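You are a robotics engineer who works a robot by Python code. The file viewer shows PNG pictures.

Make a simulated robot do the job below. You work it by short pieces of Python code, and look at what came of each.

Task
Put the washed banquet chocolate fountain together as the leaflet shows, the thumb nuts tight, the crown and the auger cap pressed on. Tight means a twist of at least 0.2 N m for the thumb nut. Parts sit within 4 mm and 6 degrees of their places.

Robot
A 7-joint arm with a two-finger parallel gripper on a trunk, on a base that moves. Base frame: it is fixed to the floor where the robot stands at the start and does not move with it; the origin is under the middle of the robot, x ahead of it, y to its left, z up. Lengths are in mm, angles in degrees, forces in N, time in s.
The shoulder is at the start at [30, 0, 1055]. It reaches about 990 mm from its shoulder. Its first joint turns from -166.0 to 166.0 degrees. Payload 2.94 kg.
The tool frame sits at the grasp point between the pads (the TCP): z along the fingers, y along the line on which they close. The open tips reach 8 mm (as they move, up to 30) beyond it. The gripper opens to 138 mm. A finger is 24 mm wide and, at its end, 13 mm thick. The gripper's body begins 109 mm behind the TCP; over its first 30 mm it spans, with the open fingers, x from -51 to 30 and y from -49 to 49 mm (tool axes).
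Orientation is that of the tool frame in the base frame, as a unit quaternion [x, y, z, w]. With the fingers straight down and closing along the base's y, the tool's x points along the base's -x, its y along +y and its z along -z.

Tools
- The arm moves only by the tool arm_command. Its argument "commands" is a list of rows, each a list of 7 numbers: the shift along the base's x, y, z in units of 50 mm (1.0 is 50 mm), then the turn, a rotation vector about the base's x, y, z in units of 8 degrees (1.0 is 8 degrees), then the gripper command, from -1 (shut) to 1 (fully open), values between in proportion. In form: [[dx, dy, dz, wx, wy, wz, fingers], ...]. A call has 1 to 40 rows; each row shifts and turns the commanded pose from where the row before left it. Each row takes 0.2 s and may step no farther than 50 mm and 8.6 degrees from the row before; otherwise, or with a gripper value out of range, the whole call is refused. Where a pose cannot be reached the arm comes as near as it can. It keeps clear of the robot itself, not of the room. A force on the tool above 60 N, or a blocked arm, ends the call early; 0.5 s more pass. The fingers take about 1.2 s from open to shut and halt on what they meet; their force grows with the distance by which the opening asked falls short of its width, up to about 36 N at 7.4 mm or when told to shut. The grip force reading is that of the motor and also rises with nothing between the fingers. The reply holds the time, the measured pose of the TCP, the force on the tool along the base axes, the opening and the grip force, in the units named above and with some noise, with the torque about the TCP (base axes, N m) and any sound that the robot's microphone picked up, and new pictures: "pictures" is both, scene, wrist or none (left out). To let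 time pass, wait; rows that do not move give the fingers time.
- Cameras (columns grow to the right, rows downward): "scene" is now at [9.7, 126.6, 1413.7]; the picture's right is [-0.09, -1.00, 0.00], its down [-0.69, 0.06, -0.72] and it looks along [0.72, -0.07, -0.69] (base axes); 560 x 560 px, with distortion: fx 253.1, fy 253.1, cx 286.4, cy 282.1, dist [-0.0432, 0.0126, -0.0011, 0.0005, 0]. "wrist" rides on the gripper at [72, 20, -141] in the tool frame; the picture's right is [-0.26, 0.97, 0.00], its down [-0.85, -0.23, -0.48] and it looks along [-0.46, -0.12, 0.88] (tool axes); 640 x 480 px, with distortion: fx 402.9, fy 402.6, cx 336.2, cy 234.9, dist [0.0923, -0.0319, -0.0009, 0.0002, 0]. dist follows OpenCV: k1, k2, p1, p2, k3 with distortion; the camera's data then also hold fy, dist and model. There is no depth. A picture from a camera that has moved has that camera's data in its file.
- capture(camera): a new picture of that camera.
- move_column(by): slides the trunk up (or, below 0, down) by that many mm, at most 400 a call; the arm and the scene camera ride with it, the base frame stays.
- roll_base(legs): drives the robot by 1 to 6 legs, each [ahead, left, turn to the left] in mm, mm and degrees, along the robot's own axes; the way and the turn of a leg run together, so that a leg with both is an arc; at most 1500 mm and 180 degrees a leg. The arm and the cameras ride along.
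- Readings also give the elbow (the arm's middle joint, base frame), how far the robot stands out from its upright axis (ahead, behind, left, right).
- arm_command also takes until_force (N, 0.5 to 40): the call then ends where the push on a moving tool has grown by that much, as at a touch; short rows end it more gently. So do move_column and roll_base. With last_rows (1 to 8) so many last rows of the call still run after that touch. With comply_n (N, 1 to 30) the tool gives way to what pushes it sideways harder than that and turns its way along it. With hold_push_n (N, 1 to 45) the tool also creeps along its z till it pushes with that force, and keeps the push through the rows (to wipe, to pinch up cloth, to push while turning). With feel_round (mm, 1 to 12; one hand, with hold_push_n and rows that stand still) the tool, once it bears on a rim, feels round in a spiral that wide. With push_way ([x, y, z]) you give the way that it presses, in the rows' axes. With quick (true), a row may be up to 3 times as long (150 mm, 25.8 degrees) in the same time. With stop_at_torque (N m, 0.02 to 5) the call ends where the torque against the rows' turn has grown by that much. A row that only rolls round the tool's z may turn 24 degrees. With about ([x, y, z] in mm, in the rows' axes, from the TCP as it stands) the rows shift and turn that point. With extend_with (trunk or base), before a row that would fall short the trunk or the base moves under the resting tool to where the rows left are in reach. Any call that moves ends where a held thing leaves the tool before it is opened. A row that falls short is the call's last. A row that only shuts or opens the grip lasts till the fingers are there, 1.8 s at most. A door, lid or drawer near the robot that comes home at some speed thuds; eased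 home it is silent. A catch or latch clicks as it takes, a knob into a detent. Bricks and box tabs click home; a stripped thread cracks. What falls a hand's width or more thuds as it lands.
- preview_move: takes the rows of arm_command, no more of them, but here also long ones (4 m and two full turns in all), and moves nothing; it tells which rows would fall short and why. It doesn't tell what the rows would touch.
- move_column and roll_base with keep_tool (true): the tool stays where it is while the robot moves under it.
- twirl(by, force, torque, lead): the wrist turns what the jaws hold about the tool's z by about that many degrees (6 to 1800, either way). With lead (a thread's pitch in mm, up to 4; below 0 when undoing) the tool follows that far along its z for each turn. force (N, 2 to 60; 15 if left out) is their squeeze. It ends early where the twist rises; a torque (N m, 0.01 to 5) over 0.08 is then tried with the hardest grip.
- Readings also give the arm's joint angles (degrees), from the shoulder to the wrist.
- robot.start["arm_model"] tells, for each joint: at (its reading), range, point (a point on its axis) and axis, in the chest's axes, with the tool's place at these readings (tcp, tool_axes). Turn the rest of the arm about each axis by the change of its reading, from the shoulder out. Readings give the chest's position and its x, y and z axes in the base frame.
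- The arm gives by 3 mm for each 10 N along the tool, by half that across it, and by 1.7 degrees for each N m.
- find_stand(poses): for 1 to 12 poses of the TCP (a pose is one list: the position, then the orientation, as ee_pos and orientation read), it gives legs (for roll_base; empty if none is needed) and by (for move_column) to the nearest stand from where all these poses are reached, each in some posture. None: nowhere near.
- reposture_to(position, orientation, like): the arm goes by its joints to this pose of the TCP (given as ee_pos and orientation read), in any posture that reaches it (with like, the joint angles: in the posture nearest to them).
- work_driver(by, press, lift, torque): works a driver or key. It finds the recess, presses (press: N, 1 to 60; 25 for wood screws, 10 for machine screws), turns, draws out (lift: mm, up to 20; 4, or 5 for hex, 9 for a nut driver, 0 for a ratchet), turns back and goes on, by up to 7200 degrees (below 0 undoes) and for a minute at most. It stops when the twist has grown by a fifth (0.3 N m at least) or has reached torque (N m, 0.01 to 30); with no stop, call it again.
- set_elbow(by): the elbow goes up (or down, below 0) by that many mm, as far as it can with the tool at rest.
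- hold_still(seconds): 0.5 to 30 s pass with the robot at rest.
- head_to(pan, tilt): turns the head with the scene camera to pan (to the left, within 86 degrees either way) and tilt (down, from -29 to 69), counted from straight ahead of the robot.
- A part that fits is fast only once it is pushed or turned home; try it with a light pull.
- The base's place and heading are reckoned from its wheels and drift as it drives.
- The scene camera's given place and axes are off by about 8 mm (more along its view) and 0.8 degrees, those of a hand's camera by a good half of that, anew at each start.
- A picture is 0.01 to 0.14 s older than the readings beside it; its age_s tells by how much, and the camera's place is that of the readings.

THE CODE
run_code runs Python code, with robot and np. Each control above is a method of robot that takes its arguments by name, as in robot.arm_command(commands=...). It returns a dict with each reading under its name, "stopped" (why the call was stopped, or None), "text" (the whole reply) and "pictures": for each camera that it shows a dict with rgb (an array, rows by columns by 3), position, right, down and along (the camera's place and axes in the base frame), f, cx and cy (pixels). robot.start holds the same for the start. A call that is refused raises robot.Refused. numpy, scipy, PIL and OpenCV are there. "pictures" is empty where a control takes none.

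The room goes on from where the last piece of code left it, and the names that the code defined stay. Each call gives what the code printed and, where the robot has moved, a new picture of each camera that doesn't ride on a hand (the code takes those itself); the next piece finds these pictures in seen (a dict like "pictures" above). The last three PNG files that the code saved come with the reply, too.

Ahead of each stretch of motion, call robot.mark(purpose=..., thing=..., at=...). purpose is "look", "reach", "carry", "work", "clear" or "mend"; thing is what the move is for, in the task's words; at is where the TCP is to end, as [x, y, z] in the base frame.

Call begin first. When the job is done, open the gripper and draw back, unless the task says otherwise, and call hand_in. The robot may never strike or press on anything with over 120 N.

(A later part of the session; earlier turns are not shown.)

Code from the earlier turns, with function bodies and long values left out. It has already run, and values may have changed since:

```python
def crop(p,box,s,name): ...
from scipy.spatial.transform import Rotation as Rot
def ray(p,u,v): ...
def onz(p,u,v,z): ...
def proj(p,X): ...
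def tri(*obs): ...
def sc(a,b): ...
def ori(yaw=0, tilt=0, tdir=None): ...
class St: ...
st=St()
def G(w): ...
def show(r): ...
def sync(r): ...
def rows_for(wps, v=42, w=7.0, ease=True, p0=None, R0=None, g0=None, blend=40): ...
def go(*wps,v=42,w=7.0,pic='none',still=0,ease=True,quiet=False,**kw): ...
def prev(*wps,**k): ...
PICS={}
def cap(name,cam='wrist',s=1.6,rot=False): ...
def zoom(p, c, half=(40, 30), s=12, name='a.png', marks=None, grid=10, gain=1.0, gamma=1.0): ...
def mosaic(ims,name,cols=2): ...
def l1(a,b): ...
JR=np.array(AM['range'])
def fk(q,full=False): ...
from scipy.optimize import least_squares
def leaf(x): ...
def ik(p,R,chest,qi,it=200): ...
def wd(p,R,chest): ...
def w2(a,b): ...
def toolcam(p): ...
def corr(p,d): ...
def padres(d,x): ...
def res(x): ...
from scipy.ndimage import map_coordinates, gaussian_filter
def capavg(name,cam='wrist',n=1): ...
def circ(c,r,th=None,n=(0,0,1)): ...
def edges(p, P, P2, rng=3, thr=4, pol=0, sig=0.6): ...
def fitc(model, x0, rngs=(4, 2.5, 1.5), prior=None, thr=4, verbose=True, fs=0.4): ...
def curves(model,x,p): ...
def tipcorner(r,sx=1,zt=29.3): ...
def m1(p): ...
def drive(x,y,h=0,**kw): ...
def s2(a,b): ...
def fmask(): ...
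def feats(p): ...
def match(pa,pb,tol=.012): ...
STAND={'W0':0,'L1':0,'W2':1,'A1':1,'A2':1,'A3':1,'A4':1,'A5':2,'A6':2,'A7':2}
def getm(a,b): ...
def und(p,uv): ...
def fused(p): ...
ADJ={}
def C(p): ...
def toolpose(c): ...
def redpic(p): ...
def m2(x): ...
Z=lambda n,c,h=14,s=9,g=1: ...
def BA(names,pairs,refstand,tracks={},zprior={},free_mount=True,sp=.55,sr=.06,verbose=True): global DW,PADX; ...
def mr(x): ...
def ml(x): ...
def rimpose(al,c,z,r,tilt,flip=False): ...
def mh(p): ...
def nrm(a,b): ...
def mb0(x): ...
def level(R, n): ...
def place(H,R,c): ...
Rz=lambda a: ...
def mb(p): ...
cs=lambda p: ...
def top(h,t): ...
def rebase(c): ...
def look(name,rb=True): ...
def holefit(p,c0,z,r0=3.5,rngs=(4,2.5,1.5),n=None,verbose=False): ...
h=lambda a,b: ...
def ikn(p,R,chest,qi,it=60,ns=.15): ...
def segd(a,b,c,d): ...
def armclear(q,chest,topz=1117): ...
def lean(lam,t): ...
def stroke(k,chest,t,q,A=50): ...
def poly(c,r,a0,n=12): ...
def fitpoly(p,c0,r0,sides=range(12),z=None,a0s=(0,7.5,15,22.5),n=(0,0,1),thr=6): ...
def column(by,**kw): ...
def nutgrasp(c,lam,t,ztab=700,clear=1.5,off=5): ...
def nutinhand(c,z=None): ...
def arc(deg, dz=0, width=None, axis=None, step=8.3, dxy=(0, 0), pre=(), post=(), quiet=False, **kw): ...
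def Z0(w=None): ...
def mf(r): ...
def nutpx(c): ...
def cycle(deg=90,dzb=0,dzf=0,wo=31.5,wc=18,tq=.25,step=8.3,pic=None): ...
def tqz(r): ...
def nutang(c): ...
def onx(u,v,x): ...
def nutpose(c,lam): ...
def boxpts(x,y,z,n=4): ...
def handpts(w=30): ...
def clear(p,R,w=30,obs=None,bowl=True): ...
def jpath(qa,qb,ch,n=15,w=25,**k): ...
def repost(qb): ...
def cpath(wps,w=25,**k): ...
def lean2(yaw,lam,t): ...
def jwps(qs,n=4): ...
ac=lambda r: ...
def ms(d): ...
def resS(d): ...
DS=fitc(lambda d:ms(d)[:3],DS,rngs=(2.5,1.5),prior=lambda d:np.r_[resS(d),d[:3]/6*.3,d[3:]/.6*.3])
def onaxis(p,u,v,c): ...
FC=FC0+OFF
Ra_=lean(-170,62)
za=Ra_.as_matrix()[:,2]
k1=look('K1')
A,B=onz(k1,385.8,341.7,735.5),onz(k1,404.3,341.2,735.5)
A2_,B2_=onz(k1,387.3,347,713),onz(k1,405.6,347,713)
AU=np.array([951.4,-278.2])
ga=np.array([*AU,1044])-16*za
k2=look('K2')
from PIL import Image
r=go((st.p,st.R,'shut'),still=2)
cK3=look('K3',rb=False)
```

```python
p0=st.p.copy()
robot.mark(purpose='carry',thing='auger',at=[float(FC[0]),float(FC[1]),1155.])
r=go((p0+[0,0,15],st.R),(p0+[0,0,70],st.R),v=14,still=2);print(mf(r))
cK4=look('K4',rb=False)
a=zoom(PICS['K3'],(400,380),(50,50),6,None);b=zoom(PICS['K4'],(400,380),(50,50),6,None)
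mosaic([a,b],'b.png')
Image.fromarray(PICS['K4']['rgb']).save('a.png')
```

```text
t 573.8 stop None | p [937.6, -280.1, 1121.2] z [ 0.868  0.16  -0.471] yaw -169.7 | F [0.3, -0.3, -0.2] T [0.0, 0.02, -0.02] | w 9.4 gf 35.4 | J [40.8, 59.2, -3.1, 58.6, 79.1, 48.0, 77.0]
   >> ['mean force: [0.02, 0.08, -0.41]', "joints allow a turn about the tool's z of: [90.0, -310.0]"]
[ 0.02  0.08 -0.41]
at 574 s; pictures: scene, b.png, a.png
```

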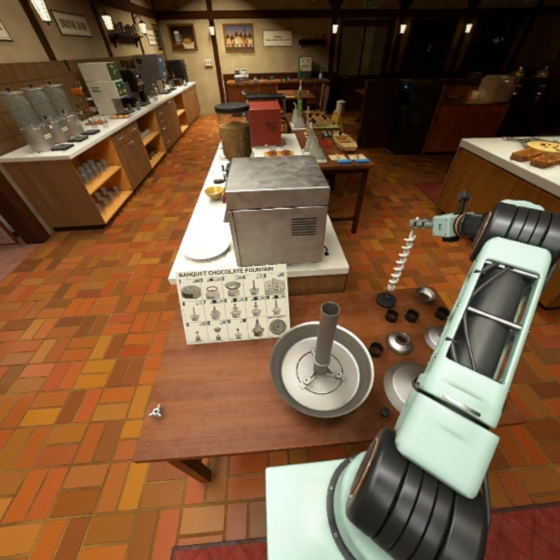

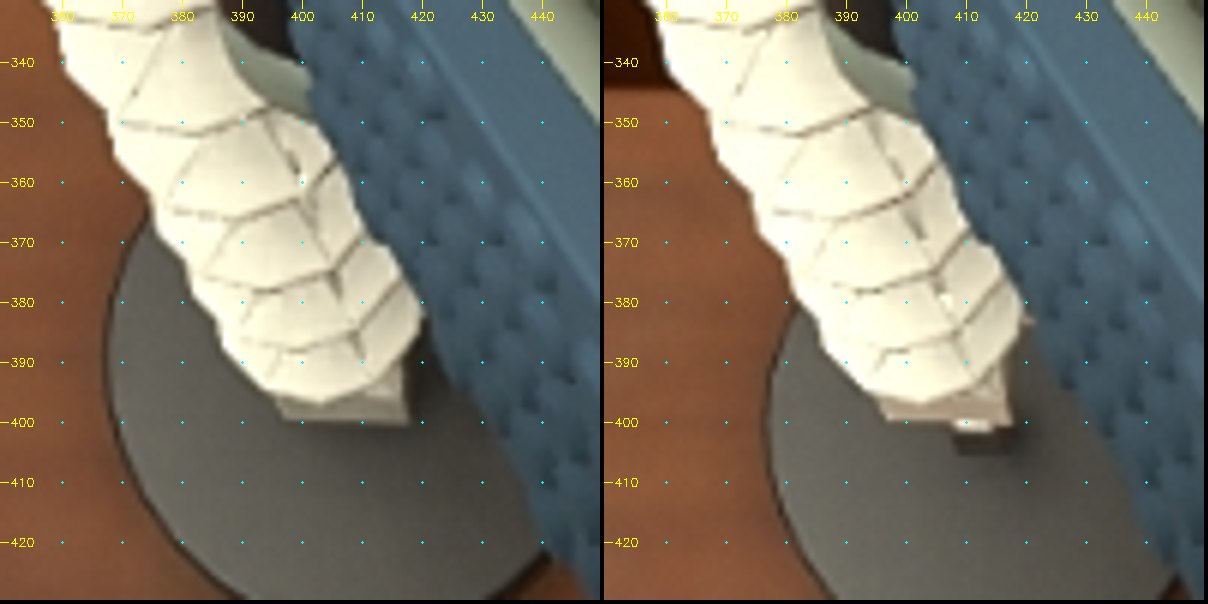

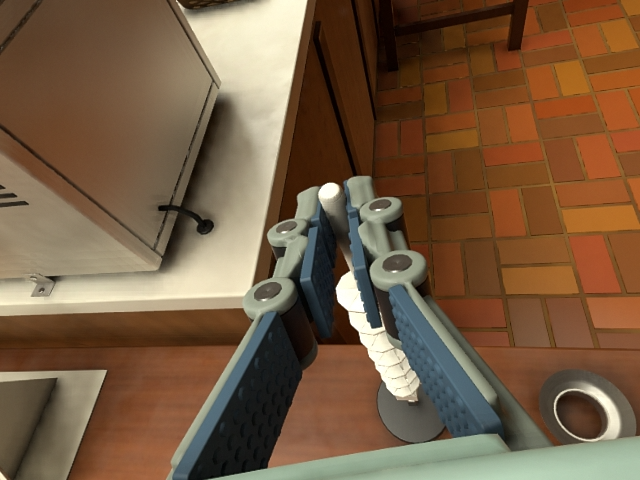

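```python
pt,Rt=toolpose(cK3);print(pt,st.p,np.degrees((Rt*st.R.inv()).as_rotvec()))
# socket corners seen in K3
for uv in [(397,399.7),(417.7,400.2)]:
    print(onz(cK3,*uv,713))
top_=onz(cK3,329,189.7,1064.5);print(top_)
c1=onz(cK3,397,399.7,713);c2=onz(cK3,417.7,400.2,713);e=(c1-c2);L_=np.linalg.norm(e);e/=L_
nn=np.array([e[1],-e[0],0]);sock=(c1+c2)/2+nn*11.25;print(L_,sock,np.degrees(np.arctan2(-e[0],e[1])))
Hs=Rt.inv().apply(sock-pt);Ht=Rt.inv().apply(top_-pt);Hn=(Ht-Hs)/np.linalg.norm(Ht-Hs)
print(Hs,Ht,Rt.apply(Hn))
Rp=Rz(96.5)*st.R
pP,RP=place((Hs,Hn),Rp,[*FC,1140]);print(pP)
prev(([800,-150,1400],Rz(50)*st.R),(pP,RP),(pP-[0,0,330],RP))
```

```text
[ 937.65014496 -279.88340842 1051.75077678] [ 937.71118277 -279.76082656 1121.69561925] [-0.0552963  -0.0306365  -0.01341519]
[ 939.40315258 -266.03710987  713.        ]
[ 939.42997805 -287.99237657  713.        ]
[ 951.03204565 -277.1754134  1064.5       ]
21.95528308822126 [ 950.66655692 -277.00099771  713.        ] 0.07000531606107598
[-292.97478319    0.83726838  170.57227042] [17.65940508 -0.34560945  6.08088499] [ 1.03979654e-03 -4.96203626e-04  9.99999336e-01]
[ 591.29682152  100.5420277  1478.73844779]
would fall short: row 4 (row 4: joint 6 at its end (1 is at the shoulder); short by 22.0 mm and 3.0 degrees; another posture of the arm reaches the last pose; with extend_with the robot looks for a place from which the rows are in reach)
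at 574 s; pictures: scene
```

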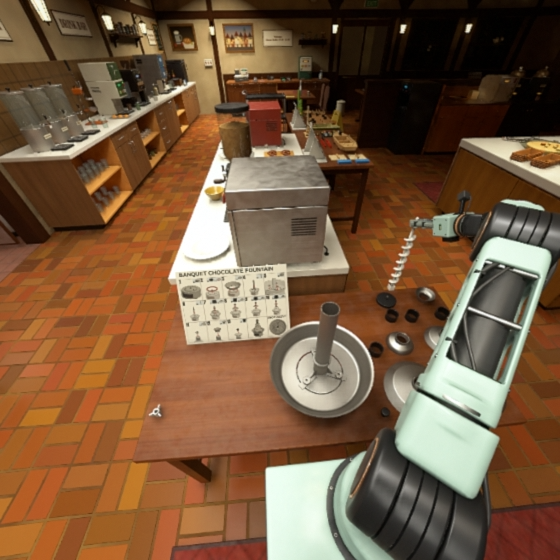

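```python
print(JR)
ch=np.array(st.r['chest position']);q=np.array(st.r['joint angles'],float)
def qpath(wps,q=None,v=60,w=10):
    q=np.array(st.r['joint angles'],float) if q is None else q
    ch=np.array(st.r['chest position']);Ra=Rot.from_matrix(np.array(st.r['chest axes']).T)
    rows,_,_,_=rows_for(wps,v=v,w=w,ease=False);p=st.p.copy();R=st.R
    for r in rows:
        p=p+np.array(r[:3])*50;R=Rot.from_rotvec(np.radians(np.array(r[3:6])*8))*R
        q,e=ikn(Ra.inv().apply(p-ch)+ch,Ra.inv()*R,ch,q,it=30)
        print(p.round(),q.round(),round(e,1))
    return q
qpath([([800,-150,1400],Rz(50)*st.R),(pP,RP),(pP-[0,0,330],RP)])
for mid,a in [([800,-150,1330],35),([780,-130,1350],30),([780,-130,1350],60),([760,-120,1300],45)]:
    print(mid,a);prev((mid,Rz(a)*st.R),(pP,RP),(pP-[0,0,330],RP))
```

```text
[[-164.  164.]
 [ -84.  118.]
 [-147.  147.]
 [   2.  147.]
 [-164.  164.]
 [-115.  115.]
 [-172.  172.]]
[ 914. -257. 1170.] [43. 55. -3. 58. 73. 58. 79.] 0.0
[ 889. -234. 1219.] [44. 53. -2. 55. 68. 69. 81.] 0.0
[ 865. -212. 1268.] [45. 52. -2. 49. 64. 80. 84.] 0.0
[ 841. -189. 1317.] [46. 52.  0. 39. 62. 91. 88.] 0.0
[ 817. -166. 1365.] [ 47.  60.   7.  17.  58. 105.  98.] 0.0
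[ 789. -137. 1404.] [ 47.  57.  10.  17.  57. 112.  98.] 9.2
[ 753.  -93. 1418.] [ 50.  51.  25.  27.  46. 114.  94.] 0.0
[ 716.  -49. 1432.] [ 56.  44.  39.  41.  37. 113.  90.] 0.0
[ 679.   -5. 1446.] [ 62.  41.  52.  50.  32. 113.  89.] 0.0
[ 643.   39. 1459.] [ 66.  39.  63.  58.  29. 114.  89.] 0.0
[ 606.   83. 1473.] [ 70.  38.  75.  64.  27. 114.  90.] 0.0
[ 591.  101. 1443.] [ 73.  36.  76.  73.  27. 111.  85.] 0.0
[ 591.  101. 1385.] [ 73.  34.  68.  83.  27. 107.  74.] 0.0
[ 591.  101. 1326.] [ 69.  32.  58.  90.  27. 103.  64.] 0.0
[ 591.  101. 1267.] [63. 32. 47. 95. 28. 99. 55.] 0.0
[ 591.  101. 1208.] [55. 34. 35. 99. 28. 94. 46.] 0.0
[ 591.  101. 1149.] [ 48.  37.  25. 101.  29.  90.  39.] 0.0
[800, -150, 1330] 35
every row is in reach
[780, -130, 1350] 30
every row is in reach
[780, -130, 1350] 60
every row is in reach
[760, -120, 1300] 45
every row is in reach
at 574 s; pictures: scene
```

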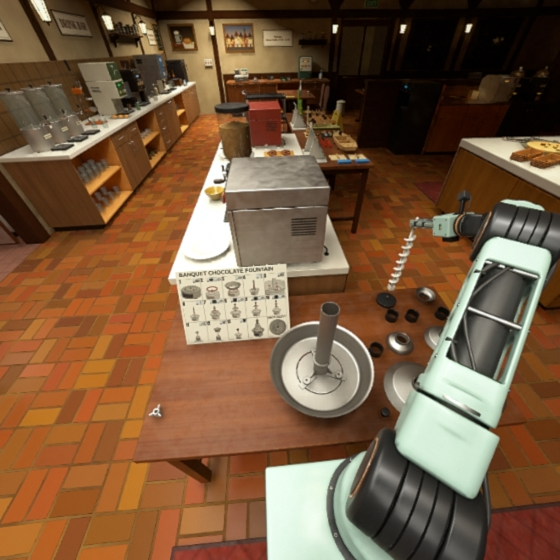

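```python
R0_=st.R
wps=[([790,-140,1340],Rz(42)*R0_),(pP+[45,-55,-4],Rz(86)*R0_),(pP,RP)]
prev(*wps)
r=go(*wps,v=34,w=6,still=2)
cK5=look('K5',rb=False);sK5=capavg('K5s','scene')
Image.fromarray(PICS['K5']['rgb']).save('a.png')
zoom(cK5,(405,385),(60,50),9,'b.png',marks=[proj(cK5,circ([*FC,1119.6],22.2))])
u=proj(corr(sK5,DS),[*FC,1130])[0]
zoom(sK5,u,(30,30),14,'c.png')
```

```text
every row is in reach
t 578.5 stop None | p [591.6, 100.5, 1478.8] z [-0.252  0.846 -0.471] yaw -73.5 | F [0.7, 0.0, -0.6] T [0.0, -0.02, 0.0] | w 9.4 gf 35.8 | J [70.7, 36.2, 76.5, 66.8, 28.2, 114.8, 89.7]
   >> ['mean force: [-0.36, -0.04, -0.85]', "joints allow a turn about the tool's z of: [80.0, -310.0]"]
at 579 s; pictures: scene, a.png, b.png, c.png
```

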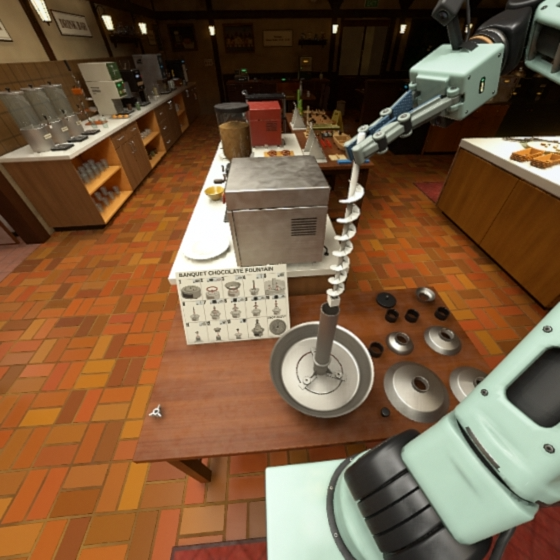

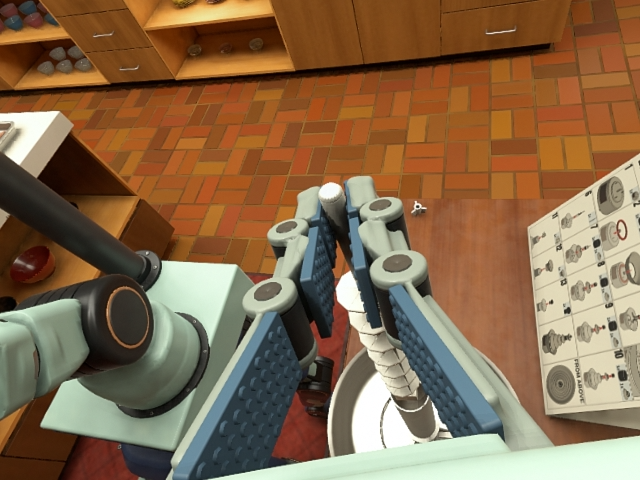

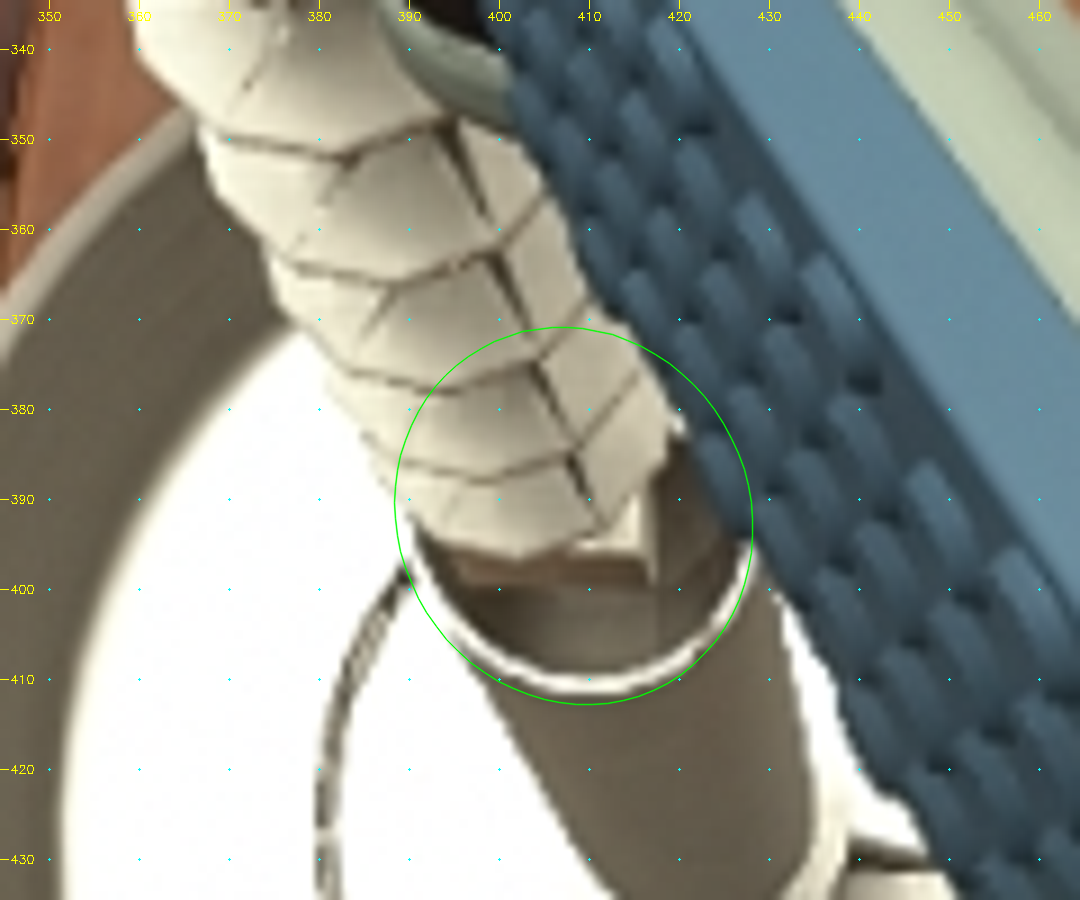

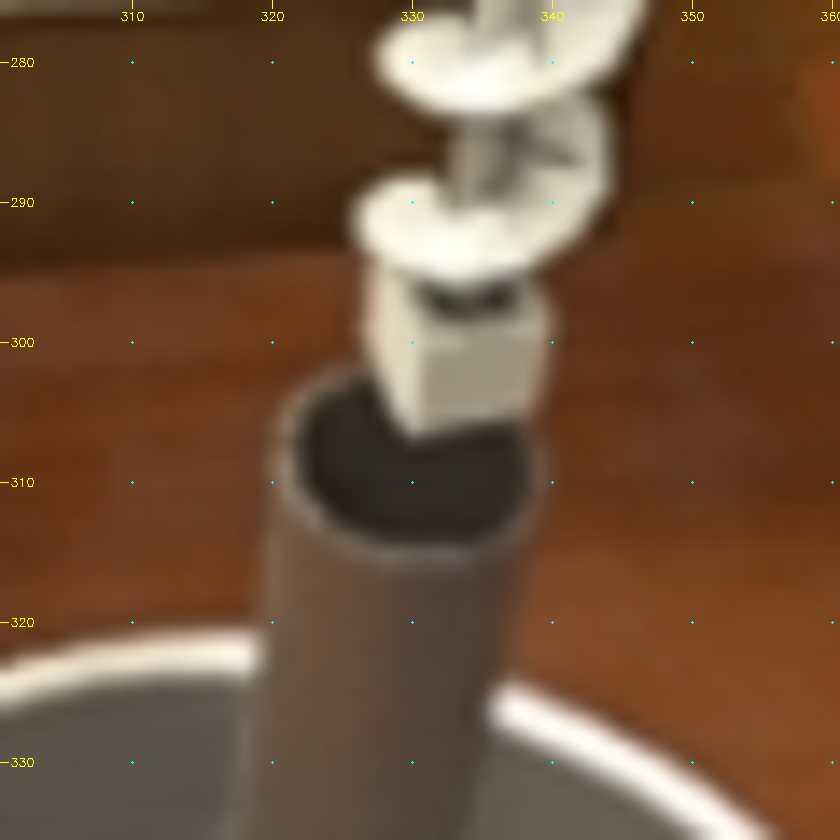

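```python
th=np.arange(0,360,6)
uv=proj(cK5,circ([*FC,1119.6],21,th));vis=th[(uv[:,1]>398)]
print(vis)
# ridge points of the bright rim
im=cK5['rgb'].astype(float).mean(2)
pts=[]
for t in vis:
    rr=np.arange(16,25,.1);P=np.array([circ([*FC,1119.6],r_,[t])[0] for r_ in rr]);q=proj(cK5,P);v=map_coordinates(gaussian_filter(im,.5),[q[:,1],q[:,0]],order=1)
    j=np.argmax(v)
    if v[j]-max(v[0],v[-1])>40:
        wt=np.clip(v-(v[j]+max(v[0],v[-1]))/2,0,None);pts.append((P*wt[:,None]).sum(0)/wt.sum())
pts=np.array(pts);print(len(pts))
for rfix in (None,21,20.5):
    s=least_squares(lambda x:np.hypot(pts[:,0]-x[0],pts[:,1]-x[1])-(x[2] if rfix is None else rfix),[*FC,21]);print(s.x.round(2),np.std(s.fun).round(2))
pt5,Rt5=toolpose(cK5);sk=pt5+Rt5.apply(Hs);print('socket model',sk,'top',pt5+Rt5.apply(Ht))
c1=onz(cK5,396.3,399.7,sk[2]);c2=onz(cK5,417.3,400.2,sk[2]);e=c1-c2;e/=np.linalg.norm(e);print((c1+c2)/2+np.array([e[1],-e[0],0])*11.25,np.degrees(np.arctan2(-e[0],e[1])))
cs=corr(sK5,DS)
def m(x): return [(cs,[x[0],x[1],1119.6],x[2],np.r_[100:260:8])]
print(onz(cs,330,308.3,1119.6))
for uv in [(330,306.8),(338.3,305.3),(327,300.5)]: print(onz(cs,*uv,sk[2]))
```

```text
[210 216 222 228 234 240 246 252 258 264 270 276 282 288 294 300 306 312
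 318 324 330 336 342]
17
[587.42 115.49  21.98] 0.1
[587.69 114.42  21.  ] 0.22
[587.83 113.87  21.  ] 0.32
socket model [ 587.57450435  111.88418189 1139.80819619] top [ 586.80767498  112.75690857 1491.30650959]
[ 586.98438941  111.80823957 1139.80819619] 96.43594392462813
[ 590.2915196   114.80825399 1119.6       ]
[ 578.37732289  119.83349277 1139.80819619]
[ 580.80826412   99.80358686 1139.80819619]
[ 598.0346709   122.63076976 1139.80819619]
at 579 s; pictures: none, as the robot has not moved
```

```python
p0=st.p.copy()
robot.mark(purpose='carry',thing='auger',at=[float(p0[0]+.7),float(p0[1]+2.3),1150.])
r=go((p0+[.6,2.9,-8],st.R),(p0+[.6,2.9,-80],st.R),(p0+[.7,2.2,-298],st.R),v=10,until_force=3.5,still=2)
cK6=look('K6',rb=False);sK6=capavg('K6s','scene')
Image.fromarray(PICS['K6']['rgb']).save('a.png')
u=proj(corr(sK6,DS),[*FC,1130])[0]
zoom(sK6,u,(35,35),12,'c.png')
pt6,Rt6=toolpose(cK6);print(pt6+Rt6.apply(Hs),pt6+Rt6.apply(Ht))
```

```text
t 591.0 stop None | p [591.0, 102.2, 1181.7] z [-0.25   0.846 -0.471] yaw -73.6 | F [-0.4, -0.2, -0.5] T [0.01, -0.02, -0.02] | w 9.4 gf 35.6 | J [72.5, 50.4, 64.1, 100.0, 10.5, 84.9, 63.0]
   >> ['mean force: [-0.39, 0.29, -1.4]', "joints allow a turn about the tool's z of: [130.0, -300.0]"]
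[587.65403483 113.03779911 842.08477231] [ 587.09619102  114.85152451 1193.57988353]
at 591 s; pictures: scene, a.png, c.png
```

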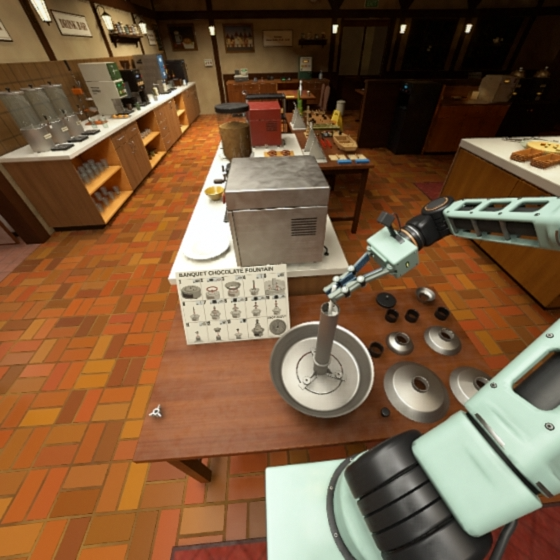

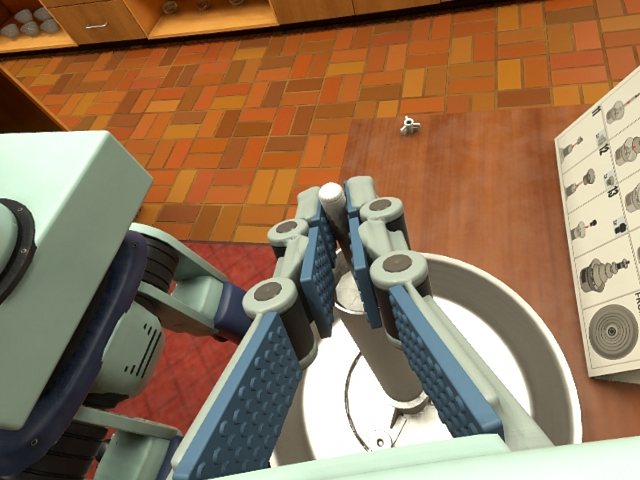

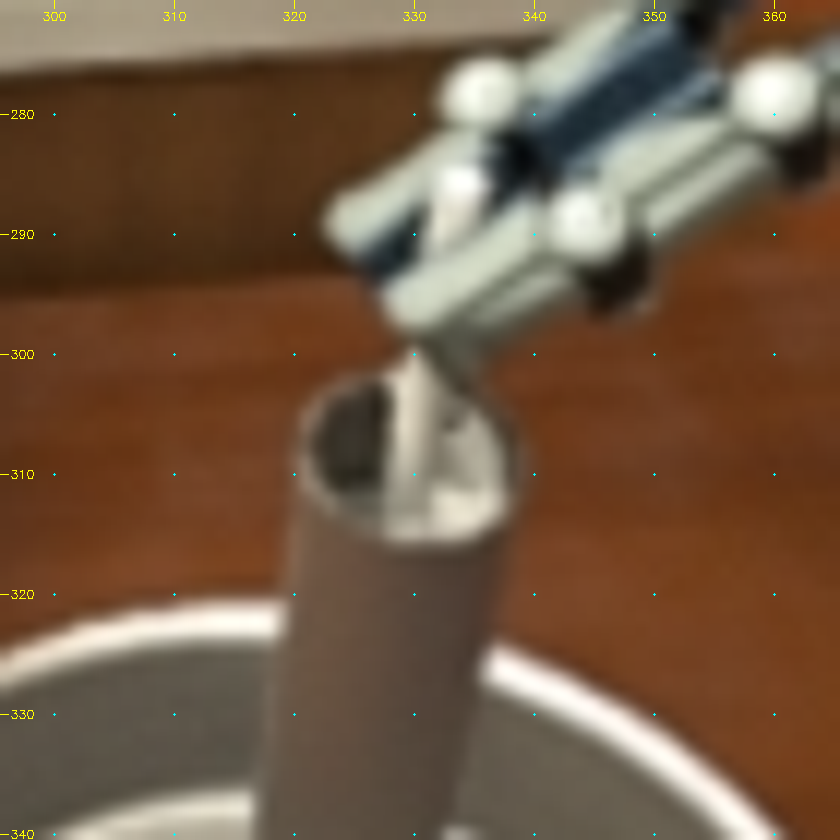

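```python
p0=st.p.copy()
r=go((p0+[.3,.7,-31],st.R),v=2.5,until_force=4,still=2)
cK7=look('K7',rb=False)
pt7,Rt7=toolpose(cK7);print(pt7+Rt7.apply(Hs),pt7+Rt7.apply(Ht))
a=zoom(PICS['K6'],(345,250),(50,75),6,None);b=zoom(PICS['K7'],(345,250),(50,75),6,None)
mosaic([a,b],'b.png')
```

```text
t 594.4 stop stopped in row 15: the force on the tool changed by as much as was asked; the commanded pose now lies on the row's line, as far along as the tool got | p [591.2, 103.6, 1153.0] z [-0.25   0.846 -0.471] yaw -73.6 | F [0.7, -0.1, 0.8] T [0.0, 0.04, 0.0] | w 9.4 gf 35.5 | J [71.8, 53.3, 62.9, 100.9, 8.1, 82.4, 62.2]
   >> ["joints allow a turn about the tool's z of: [140.0, -290.0]", "stopped in row 15: the force on the tool changed by as much as was asked; the commanded pose now lies on the row's line, as far along as the tool got"]
[588.24889672 115.57744247 814.2492344 ] [ 587.67071047  116.6049064  1165.74749047]
at 594 s; pictures: scene, b.png
```

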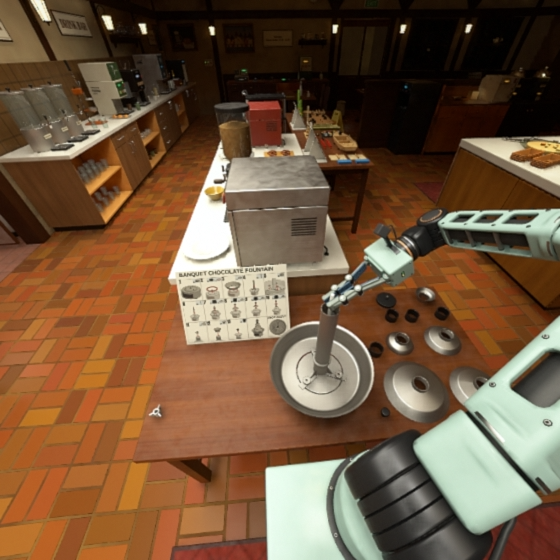

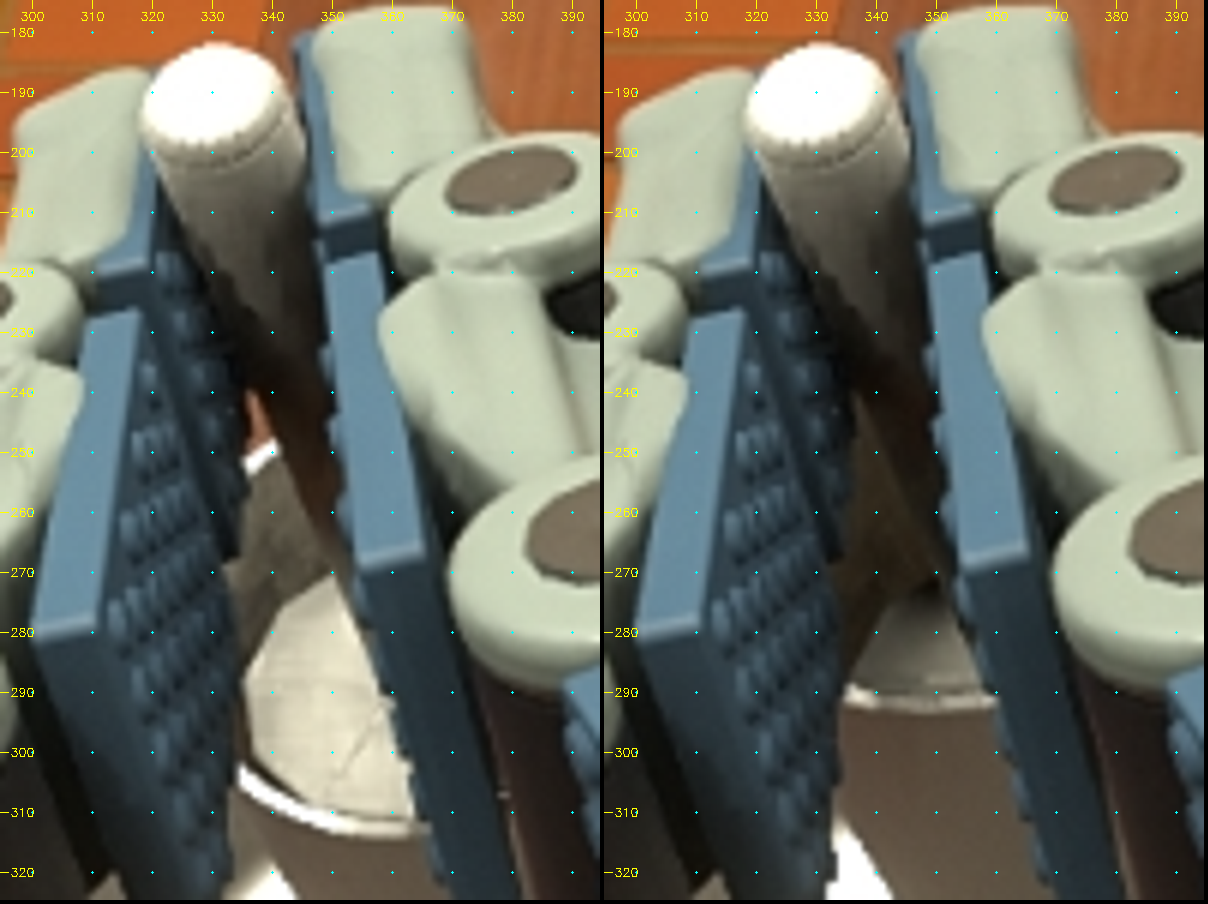

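```python
mosaic([PICS[k]['rgb'] for k in ['G4','F9','F1','K1']],'a.png')
sK7=capavg('K7s','scene')
zoom(sK7,(430,360),(75,75),7,'b.png',gamma=.8)
print(STAND)
print(ADJ if not isinstance(ADJ,dict) else {k:(v if not isinstance(v,dict) else '..') for k,v in ADJ.items()})
```

```text
{'W0': 0, 'L1': 0, 'W2': 1, 'A1': 1, 'A2': 1, 'A3': 1, 'A4': 1, 'A5': 2, 'A6': 2, 'A7': 2, 'A8': 2, 'A9': 2, 'A10': 2, 'B1': 2, 'B2': 2, 'B3': 2, 'B4': 2, 'D1': 2, 'D4': 2, 'D5': 2, 'D7': 2, 'E1': 2, 'E2': 2, 'E3': 2, 'E4': 2, 'E5': 2, 'E6': 2, 'E7': 2, 'E8': 2, 'F0': 3, 'F1': 3, 'F2': 3, 'F3': 3, 'F4': 3, 'F5': 3, 'F6': 3, 'F7': 3, 'F8': 3, 'F8b': 3, 'F8c': 3, 'F8d': 3, 'tmp': 7, 'F9': 3, 'G0': 4, 'G1': 4, 'G2': 4, 'G3': 4, 'G4': 4, 'G5': 4, 'H0': 5, 'H1': 5, 'H2': 5, 'H3': 5, 'H4': 5, 'H5': 5, 'H6': 5, 'H7': 5, 'I0': 6, 'I1': 6, 'I2': 6, 'I3': 6, 'I4': 6, 'J0': 7, 'J1': 7, 'J2': 7, 'J3': 7, 'J4': 7, 'J5': 7, 'J6': 7, 'K1': 7, 'K2': 7, 'K3': 7, 'K4': 7, 'K5': 7, 'K6': 7, 'K7': 7}
{'W0': '..', 'L1': '..', 'A1': '..', 'A2': '..', 'A3': '..', 'A4': '..', 'A5': '..', 'A6': '..', 'A7': '..', 'A8': '..', 'A9': '..', 'A10': '..', 'B1': '..', 'B2': '..', 'B3': '..', 'B4': '..'}
at 594 s; pictures: a.png, b.png
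```

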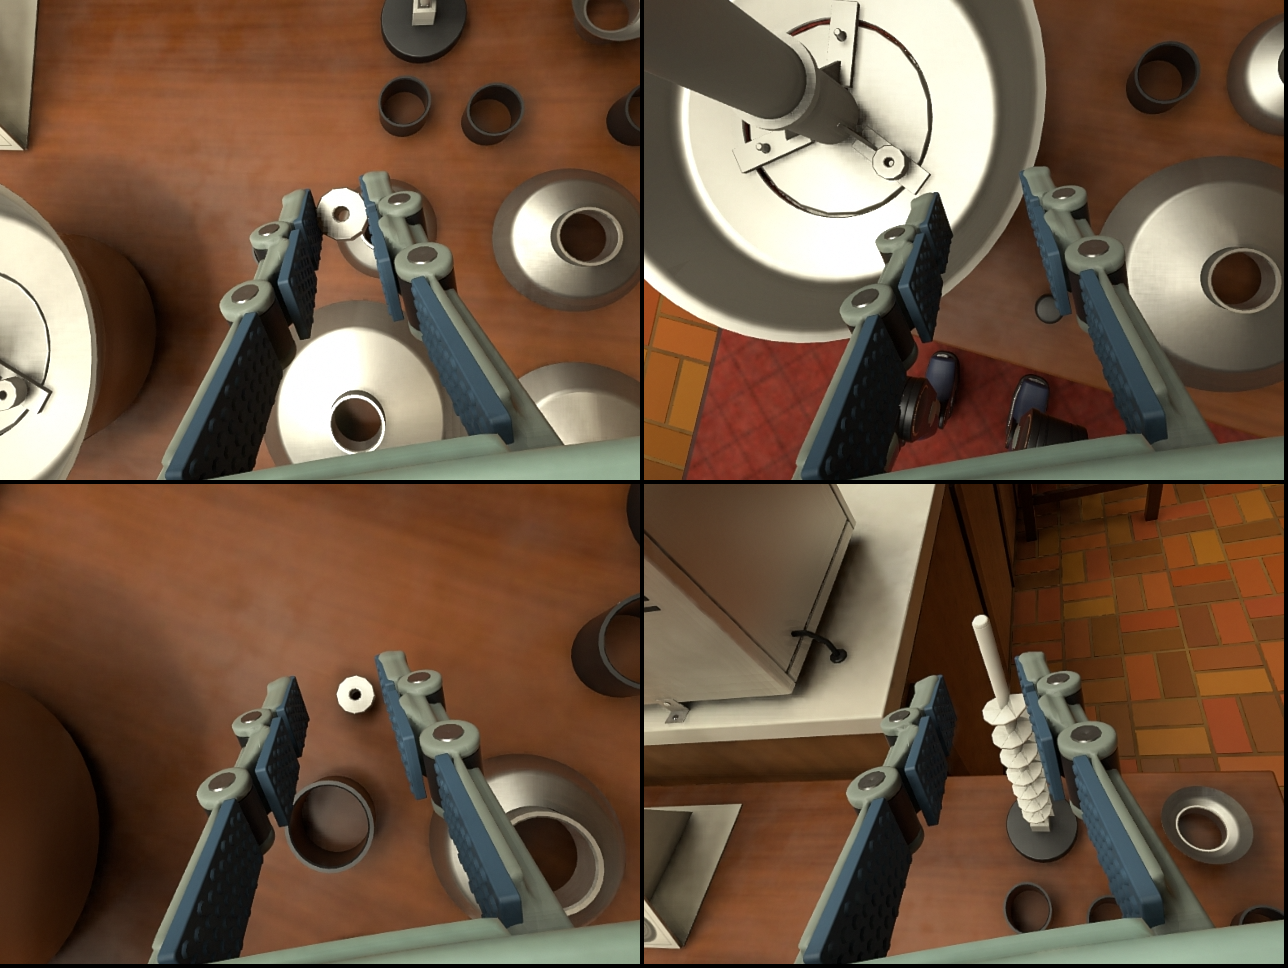

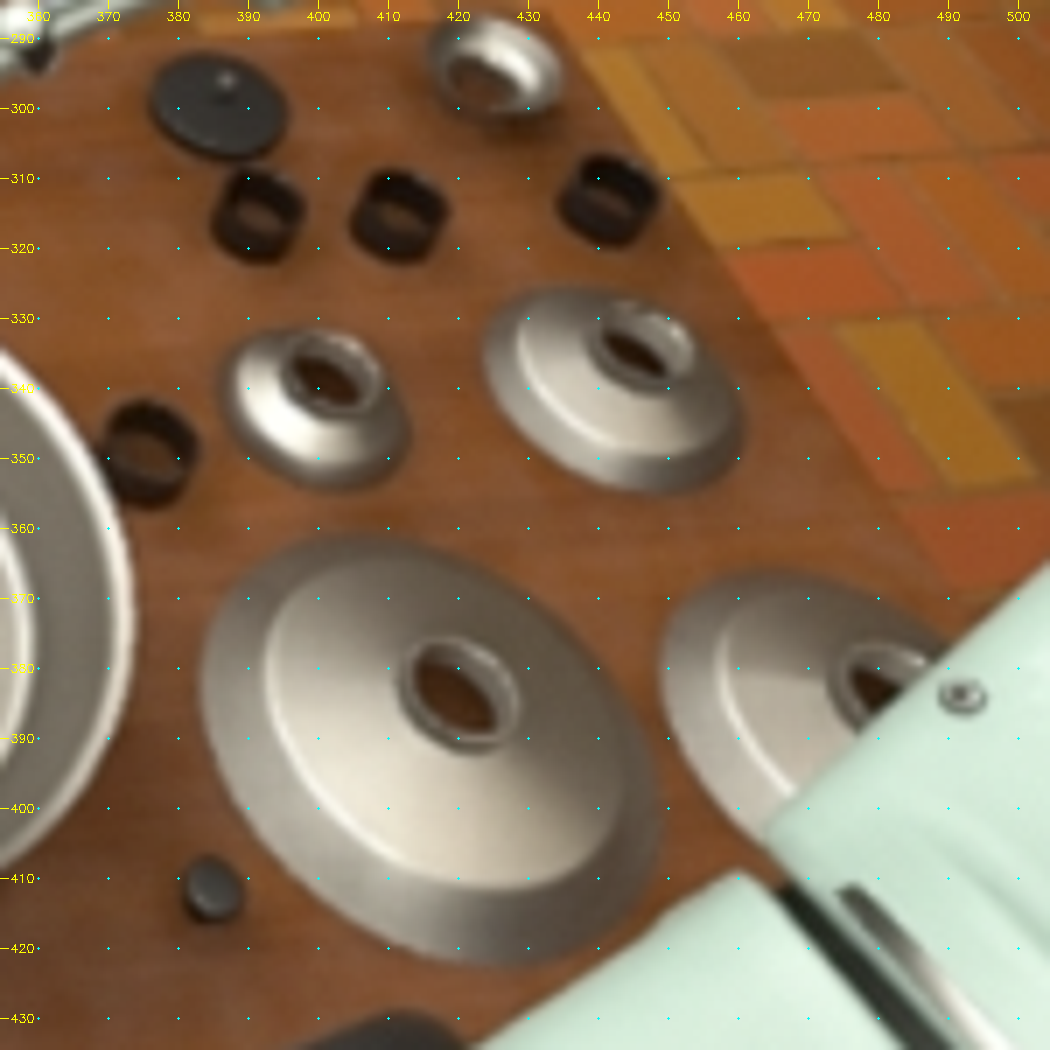

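```python
zoom(PICS['F9'],(545,275),(95,125),4,'a.png',grid=20)
zoom(PICS['G4'],(355,385),(100,90),5,'b.png',grid=20)
zoom(PICS['G4'],(566,240),(74,78),6,'c.png',grid=20)
```

```text
at 594 s; pictures: a.png, b.png, c.png
```

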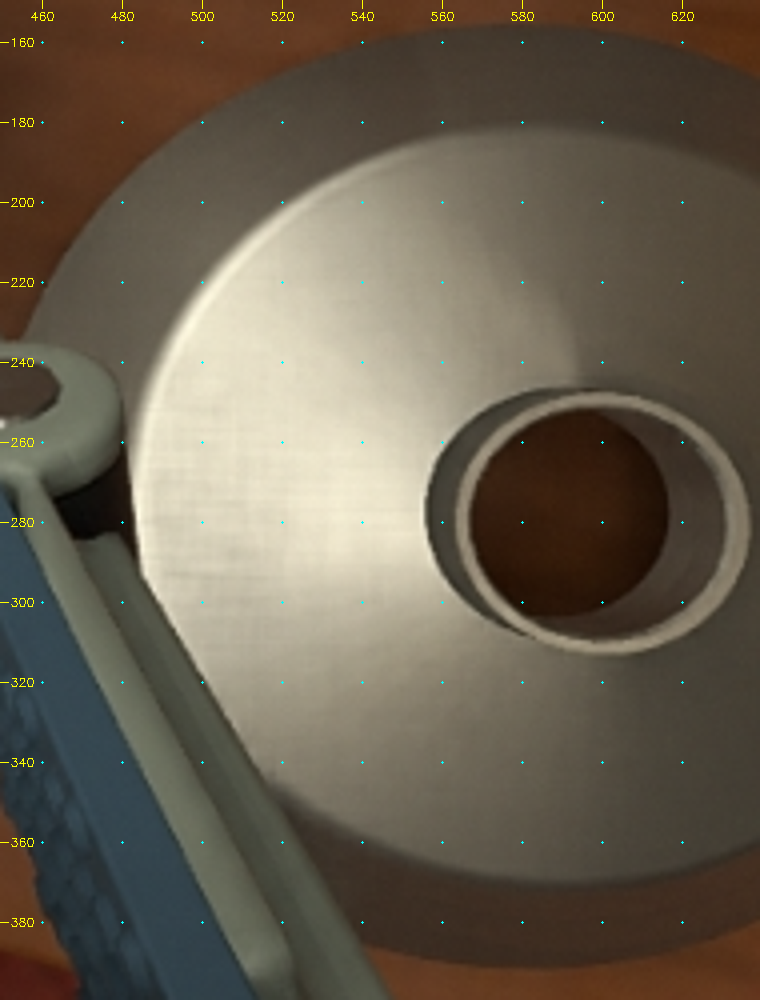

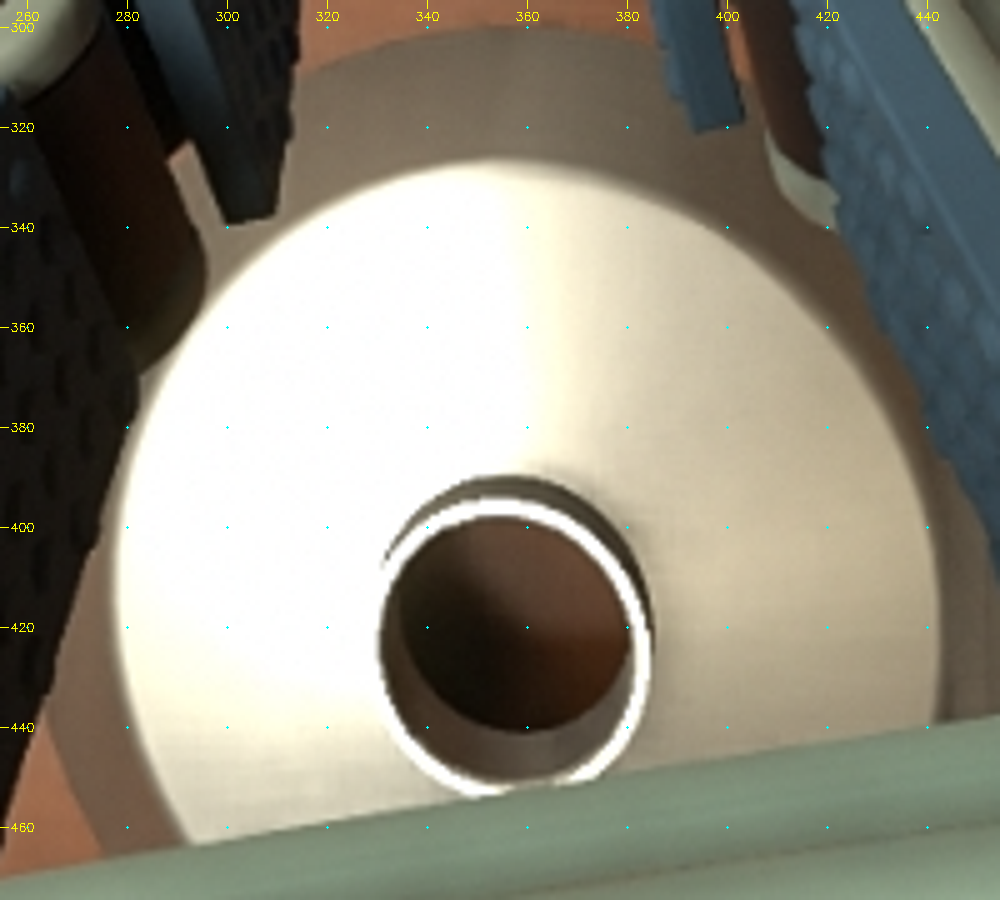

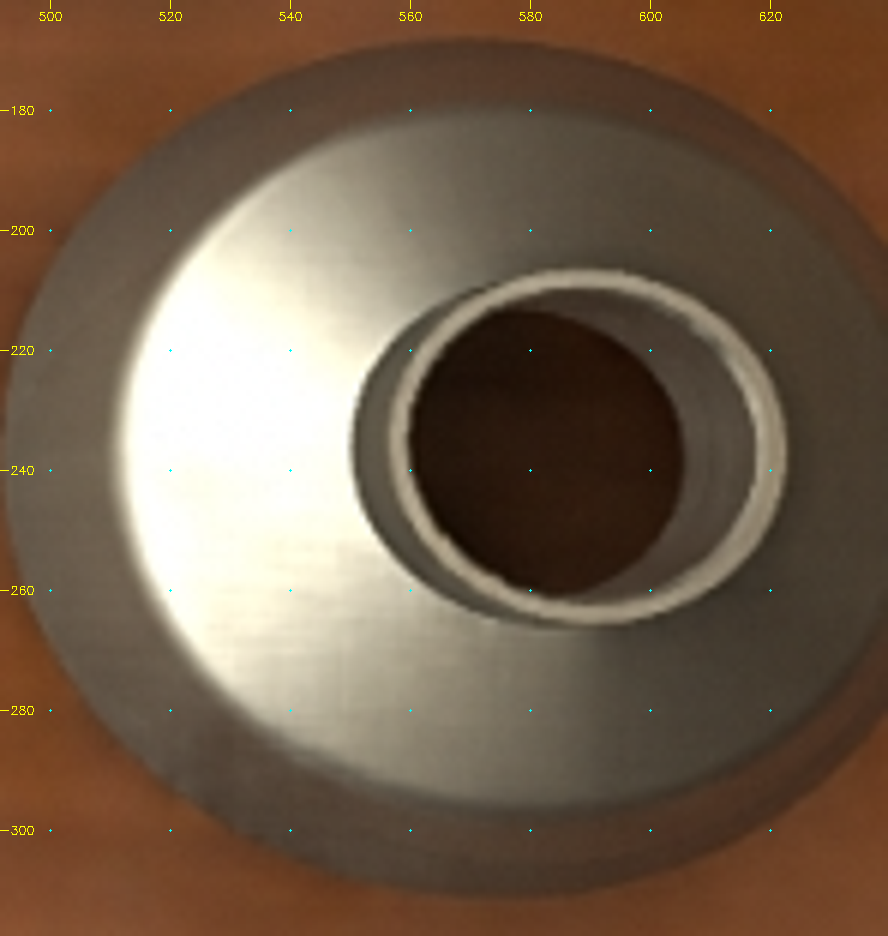

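```python
cF9=C(PICS['F9']);cG4=C(PICS['G4'])
def rad(c,pts,z,xy): 
    P=np.array([onz(c,u,v,z) for u,v in pts]);return np.hypot(P[:,0]-xy[0],P[:,1]-xy[1])
def pz(x0,y0,s,L): return [(x0+(a+.5)/s-.5,y0+(b+.5)/s-.5) for a,b in L]
F={'rim':pz(450,150,4,[(25,340),(80,245),(160,160),(280,85),(400,42),(540,25),(660,35),(750,60),(400,950),(540,968),(660,958),(750,930)]),
 'knee':pz(450,150,4,[(132,460),(160,355),(240,240),(360,165),(520,127),(640,137),(750,172),(137,560),(300,800),(420,862),(560,884),(700,865)]),
 'nb':pz(450,150,4,[(423,510),(440,450),(490,404),(550,386),(440,570),(490,618)]),
 'to':pz(450,150,4,[(456,515),(480,445),(530,405),(590,391),(670,412),(730,465),(750,530),(725,600),(660,645),(595,655),(520,632),(472,578)]),
 'ti':pz(450,150,4,[(472,515),(590,408),(724,530),(595,640),(506,440),(686,442),(690,605),(508,603)]),
 'bi':pz(450,150,4,[(668,515),(655,460),(620,420),(650,572),(600,608),(555,617)])}
G_={'rim':pz(255,295,5,[(310,72),(400,40),(510,24),(640,40),(850,235),(45,715),(100,850)]),
 'knee':pz(255,295,5,[(113,580),(140,410),(210,300),(330,200),(500,157),(660,190),(800,290),(900,435),(940,600),(937,715),(135,730),(185,838)]),
 'nb':pz(255,295,5,[(410,520),(450,487),(510,474),(570,490),(620,535),(648,600)]),
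 'to':pz(255,295,5,[(378,640),(395,560),(440,513),(500,498),(570,518),(630,580),(652,660),(635,735),(600,775),(400,730),(450,785)]),
 'bi':pz(255,295,5,[(400,620),(425,680),(470,720),(525,732),(585,712),(625,660)])}
keys=['rim','knee','nb','to','ti','bi']
def res(x):
    zs=dict(rim=700.5,knee=x[4],nb=x[5],to=x[6],ti=x[6],bi=x[7]);rs=dict(zip(keys,x[8:14]));o=[]
    for c,D,xy in((cF9,F,x[0:2]),(cG4,G_,x[2:4])):
        for k,v in D.items(): o.append(rad(c,v,zs[k],xy)-rs[k])
    return np.concatenate(o)
s=least_squares(res,[521,-232,521,-232,730,750,762,740,109,85,26,26,23,23],loss='soft_l1',f_scale=.4);print(s.x.round(1),np.std(s.fun).round(2))
T3={'rim':pz(492,162,6,[(5,440),(40,300),(140,165),(300,65),(470,37),(640,70),(790,160),(50,600),(170,765),(340,870),(530,900),(720,850),(860,740)]),
 'knee':pz(492,162,6,[(115,450),(160,290),(300,160),(500,105),(150,600),(290,745),(540,808),(720,765)]),
 'nb':pz(492,162,6,[(351,450),(375,365),(430,310),(375,535),(440,600),(520,627)]),
 'to':pz(492,162,6,[(389,440),(420,345),(500,283),(585,268),(680,295),(760,365),(787,450),(755,550),(680,607),(595,625),(490,598),(415,525)]),
 'ti':pz(492,162,6,[(409,440),(585,288),(757,450),(595,605)]),
 'bi':pz(492,162,6,[(520,310),(600,335),(660,390),(684,460),(665,530),(610,580)])}
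def res3(x):
    zs=dict(rim=700.5,knee=x[2],nb=x[3],to=x[4],ti=x[4],bi=x[5]);rs=dict(zip(keys,x[6:12]))
    return np.concatenate([rad(cG4,v,zs[k],x[:2])-rs[k] for k,v in T3.items()])
s3=least_squares(res3,[700,-430,720,740,752,730,76,60,26,26,23,23],loss='soft_l1',f_scale=.4);print(s3.x.round(1),np.std(s3.fun).round(2))
```

```text
[ 527.7 -225.8  527.3 -224.3  718.4  731.6  747.   725.7  110.    84.2
   26.8   26.8   23.5   23.5] 1.46
[ 713.2 -427.3  711.9  729.1  741.1  719.    71.7   57.4   27.7   26.8
   23.8   23.5] 0.6
at 594 s; pictures: none, as the robot has not moved
```

```python
x=s.x
zs=dict(rim=700.5,knee=x[4],nb=x[5],to=x[6],ti=x[6],bi=x[7]);rs=dict(zip(keys,x[8:14]))
for c,D,xy in((cF9,F,x[0:2]),(cG4,G_,x[2:4])):
    print(c['position'].round())
    for k,v in D.items(): print(k,(rad(c,v,zs[k],xy)-rs[k]).round(1))
for c,D in((cF9,F),(cG4,G_)):
    ks=[k for k in keys if k in D]
    def rs_(x):
        zs=dict(rim=700.5,knee=x[2],nb=x[3],to=x[4],ti=x[4],bi=x[5]);rs=dict(rim=x[6],knee=x[7],nb=x[8],to=x[8],ti=x[9],bi=x[9])
        return np.concatenate([rad(c,v,zs[k],x[:2])-rs[k] for k,v in D.items()])
    s1=least_squares(rs_,[527,-225,720,740,752,730,110,85,26,23],loss='soft_l1',f_scale=.4);print(s1.x.round(1),np.std(s1.fun).round(2))
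```

```text
[ 532.  -49. 1112.]
rim [ 0.7 -0.5 -1.2 -1.9 -1.3 -0.3  1.1  2.  -0.8 -0.4  0.3  0.4]
knee [-0.2  0.1  0.8  0.1  0.  -0.3  0.1 -0.6 -1.  -0.3 -0.3  0.2]
nb [0.1 0.2 0.3 0.6 0.1 0.1]
to [-0.4  0.1  0.3  0.1 -0.8 -0.5  0.2  0.4  0.3  0.5  0.4 -0.4]
ti [-0.   0.  -1.   0.7  0.4 -0.6 -0.3  0.5]
bi [-0.4 -0.1  0.6  0.2 -0.  -0.1]
[ 678. -252. 1144.]
rim [  0.7   0.8   1.4   1.3 -12.7  -0.5  -0.1]
knee [-0.1  1.1  0.4  1.2  1.4  0.9 -0.6 -0.9 -1.4 -0.7  0.3  0.4]
nb [-0.4 -0.3 -0.3 -0.1 -0.1  0. ]
to [-2.6 -1.3 -0.4 -0.2 -0.2  0.1  0.5  0.9  0.7 -1.4  0.2]
bi [-0.2 -0.1  0.2  0.1  0.  -0. ]
[ 527.8 -226.6  716.6  729.9  745.1  723.9  109.9   84.5   27.1   23.6] 0.58
[ 528.1 -224.5  719.8  734.4  749.4  728.7  110.3   84.3   26.6   23.1] 2.18
at 594 s; pictures: none, as the robot has not moved
```

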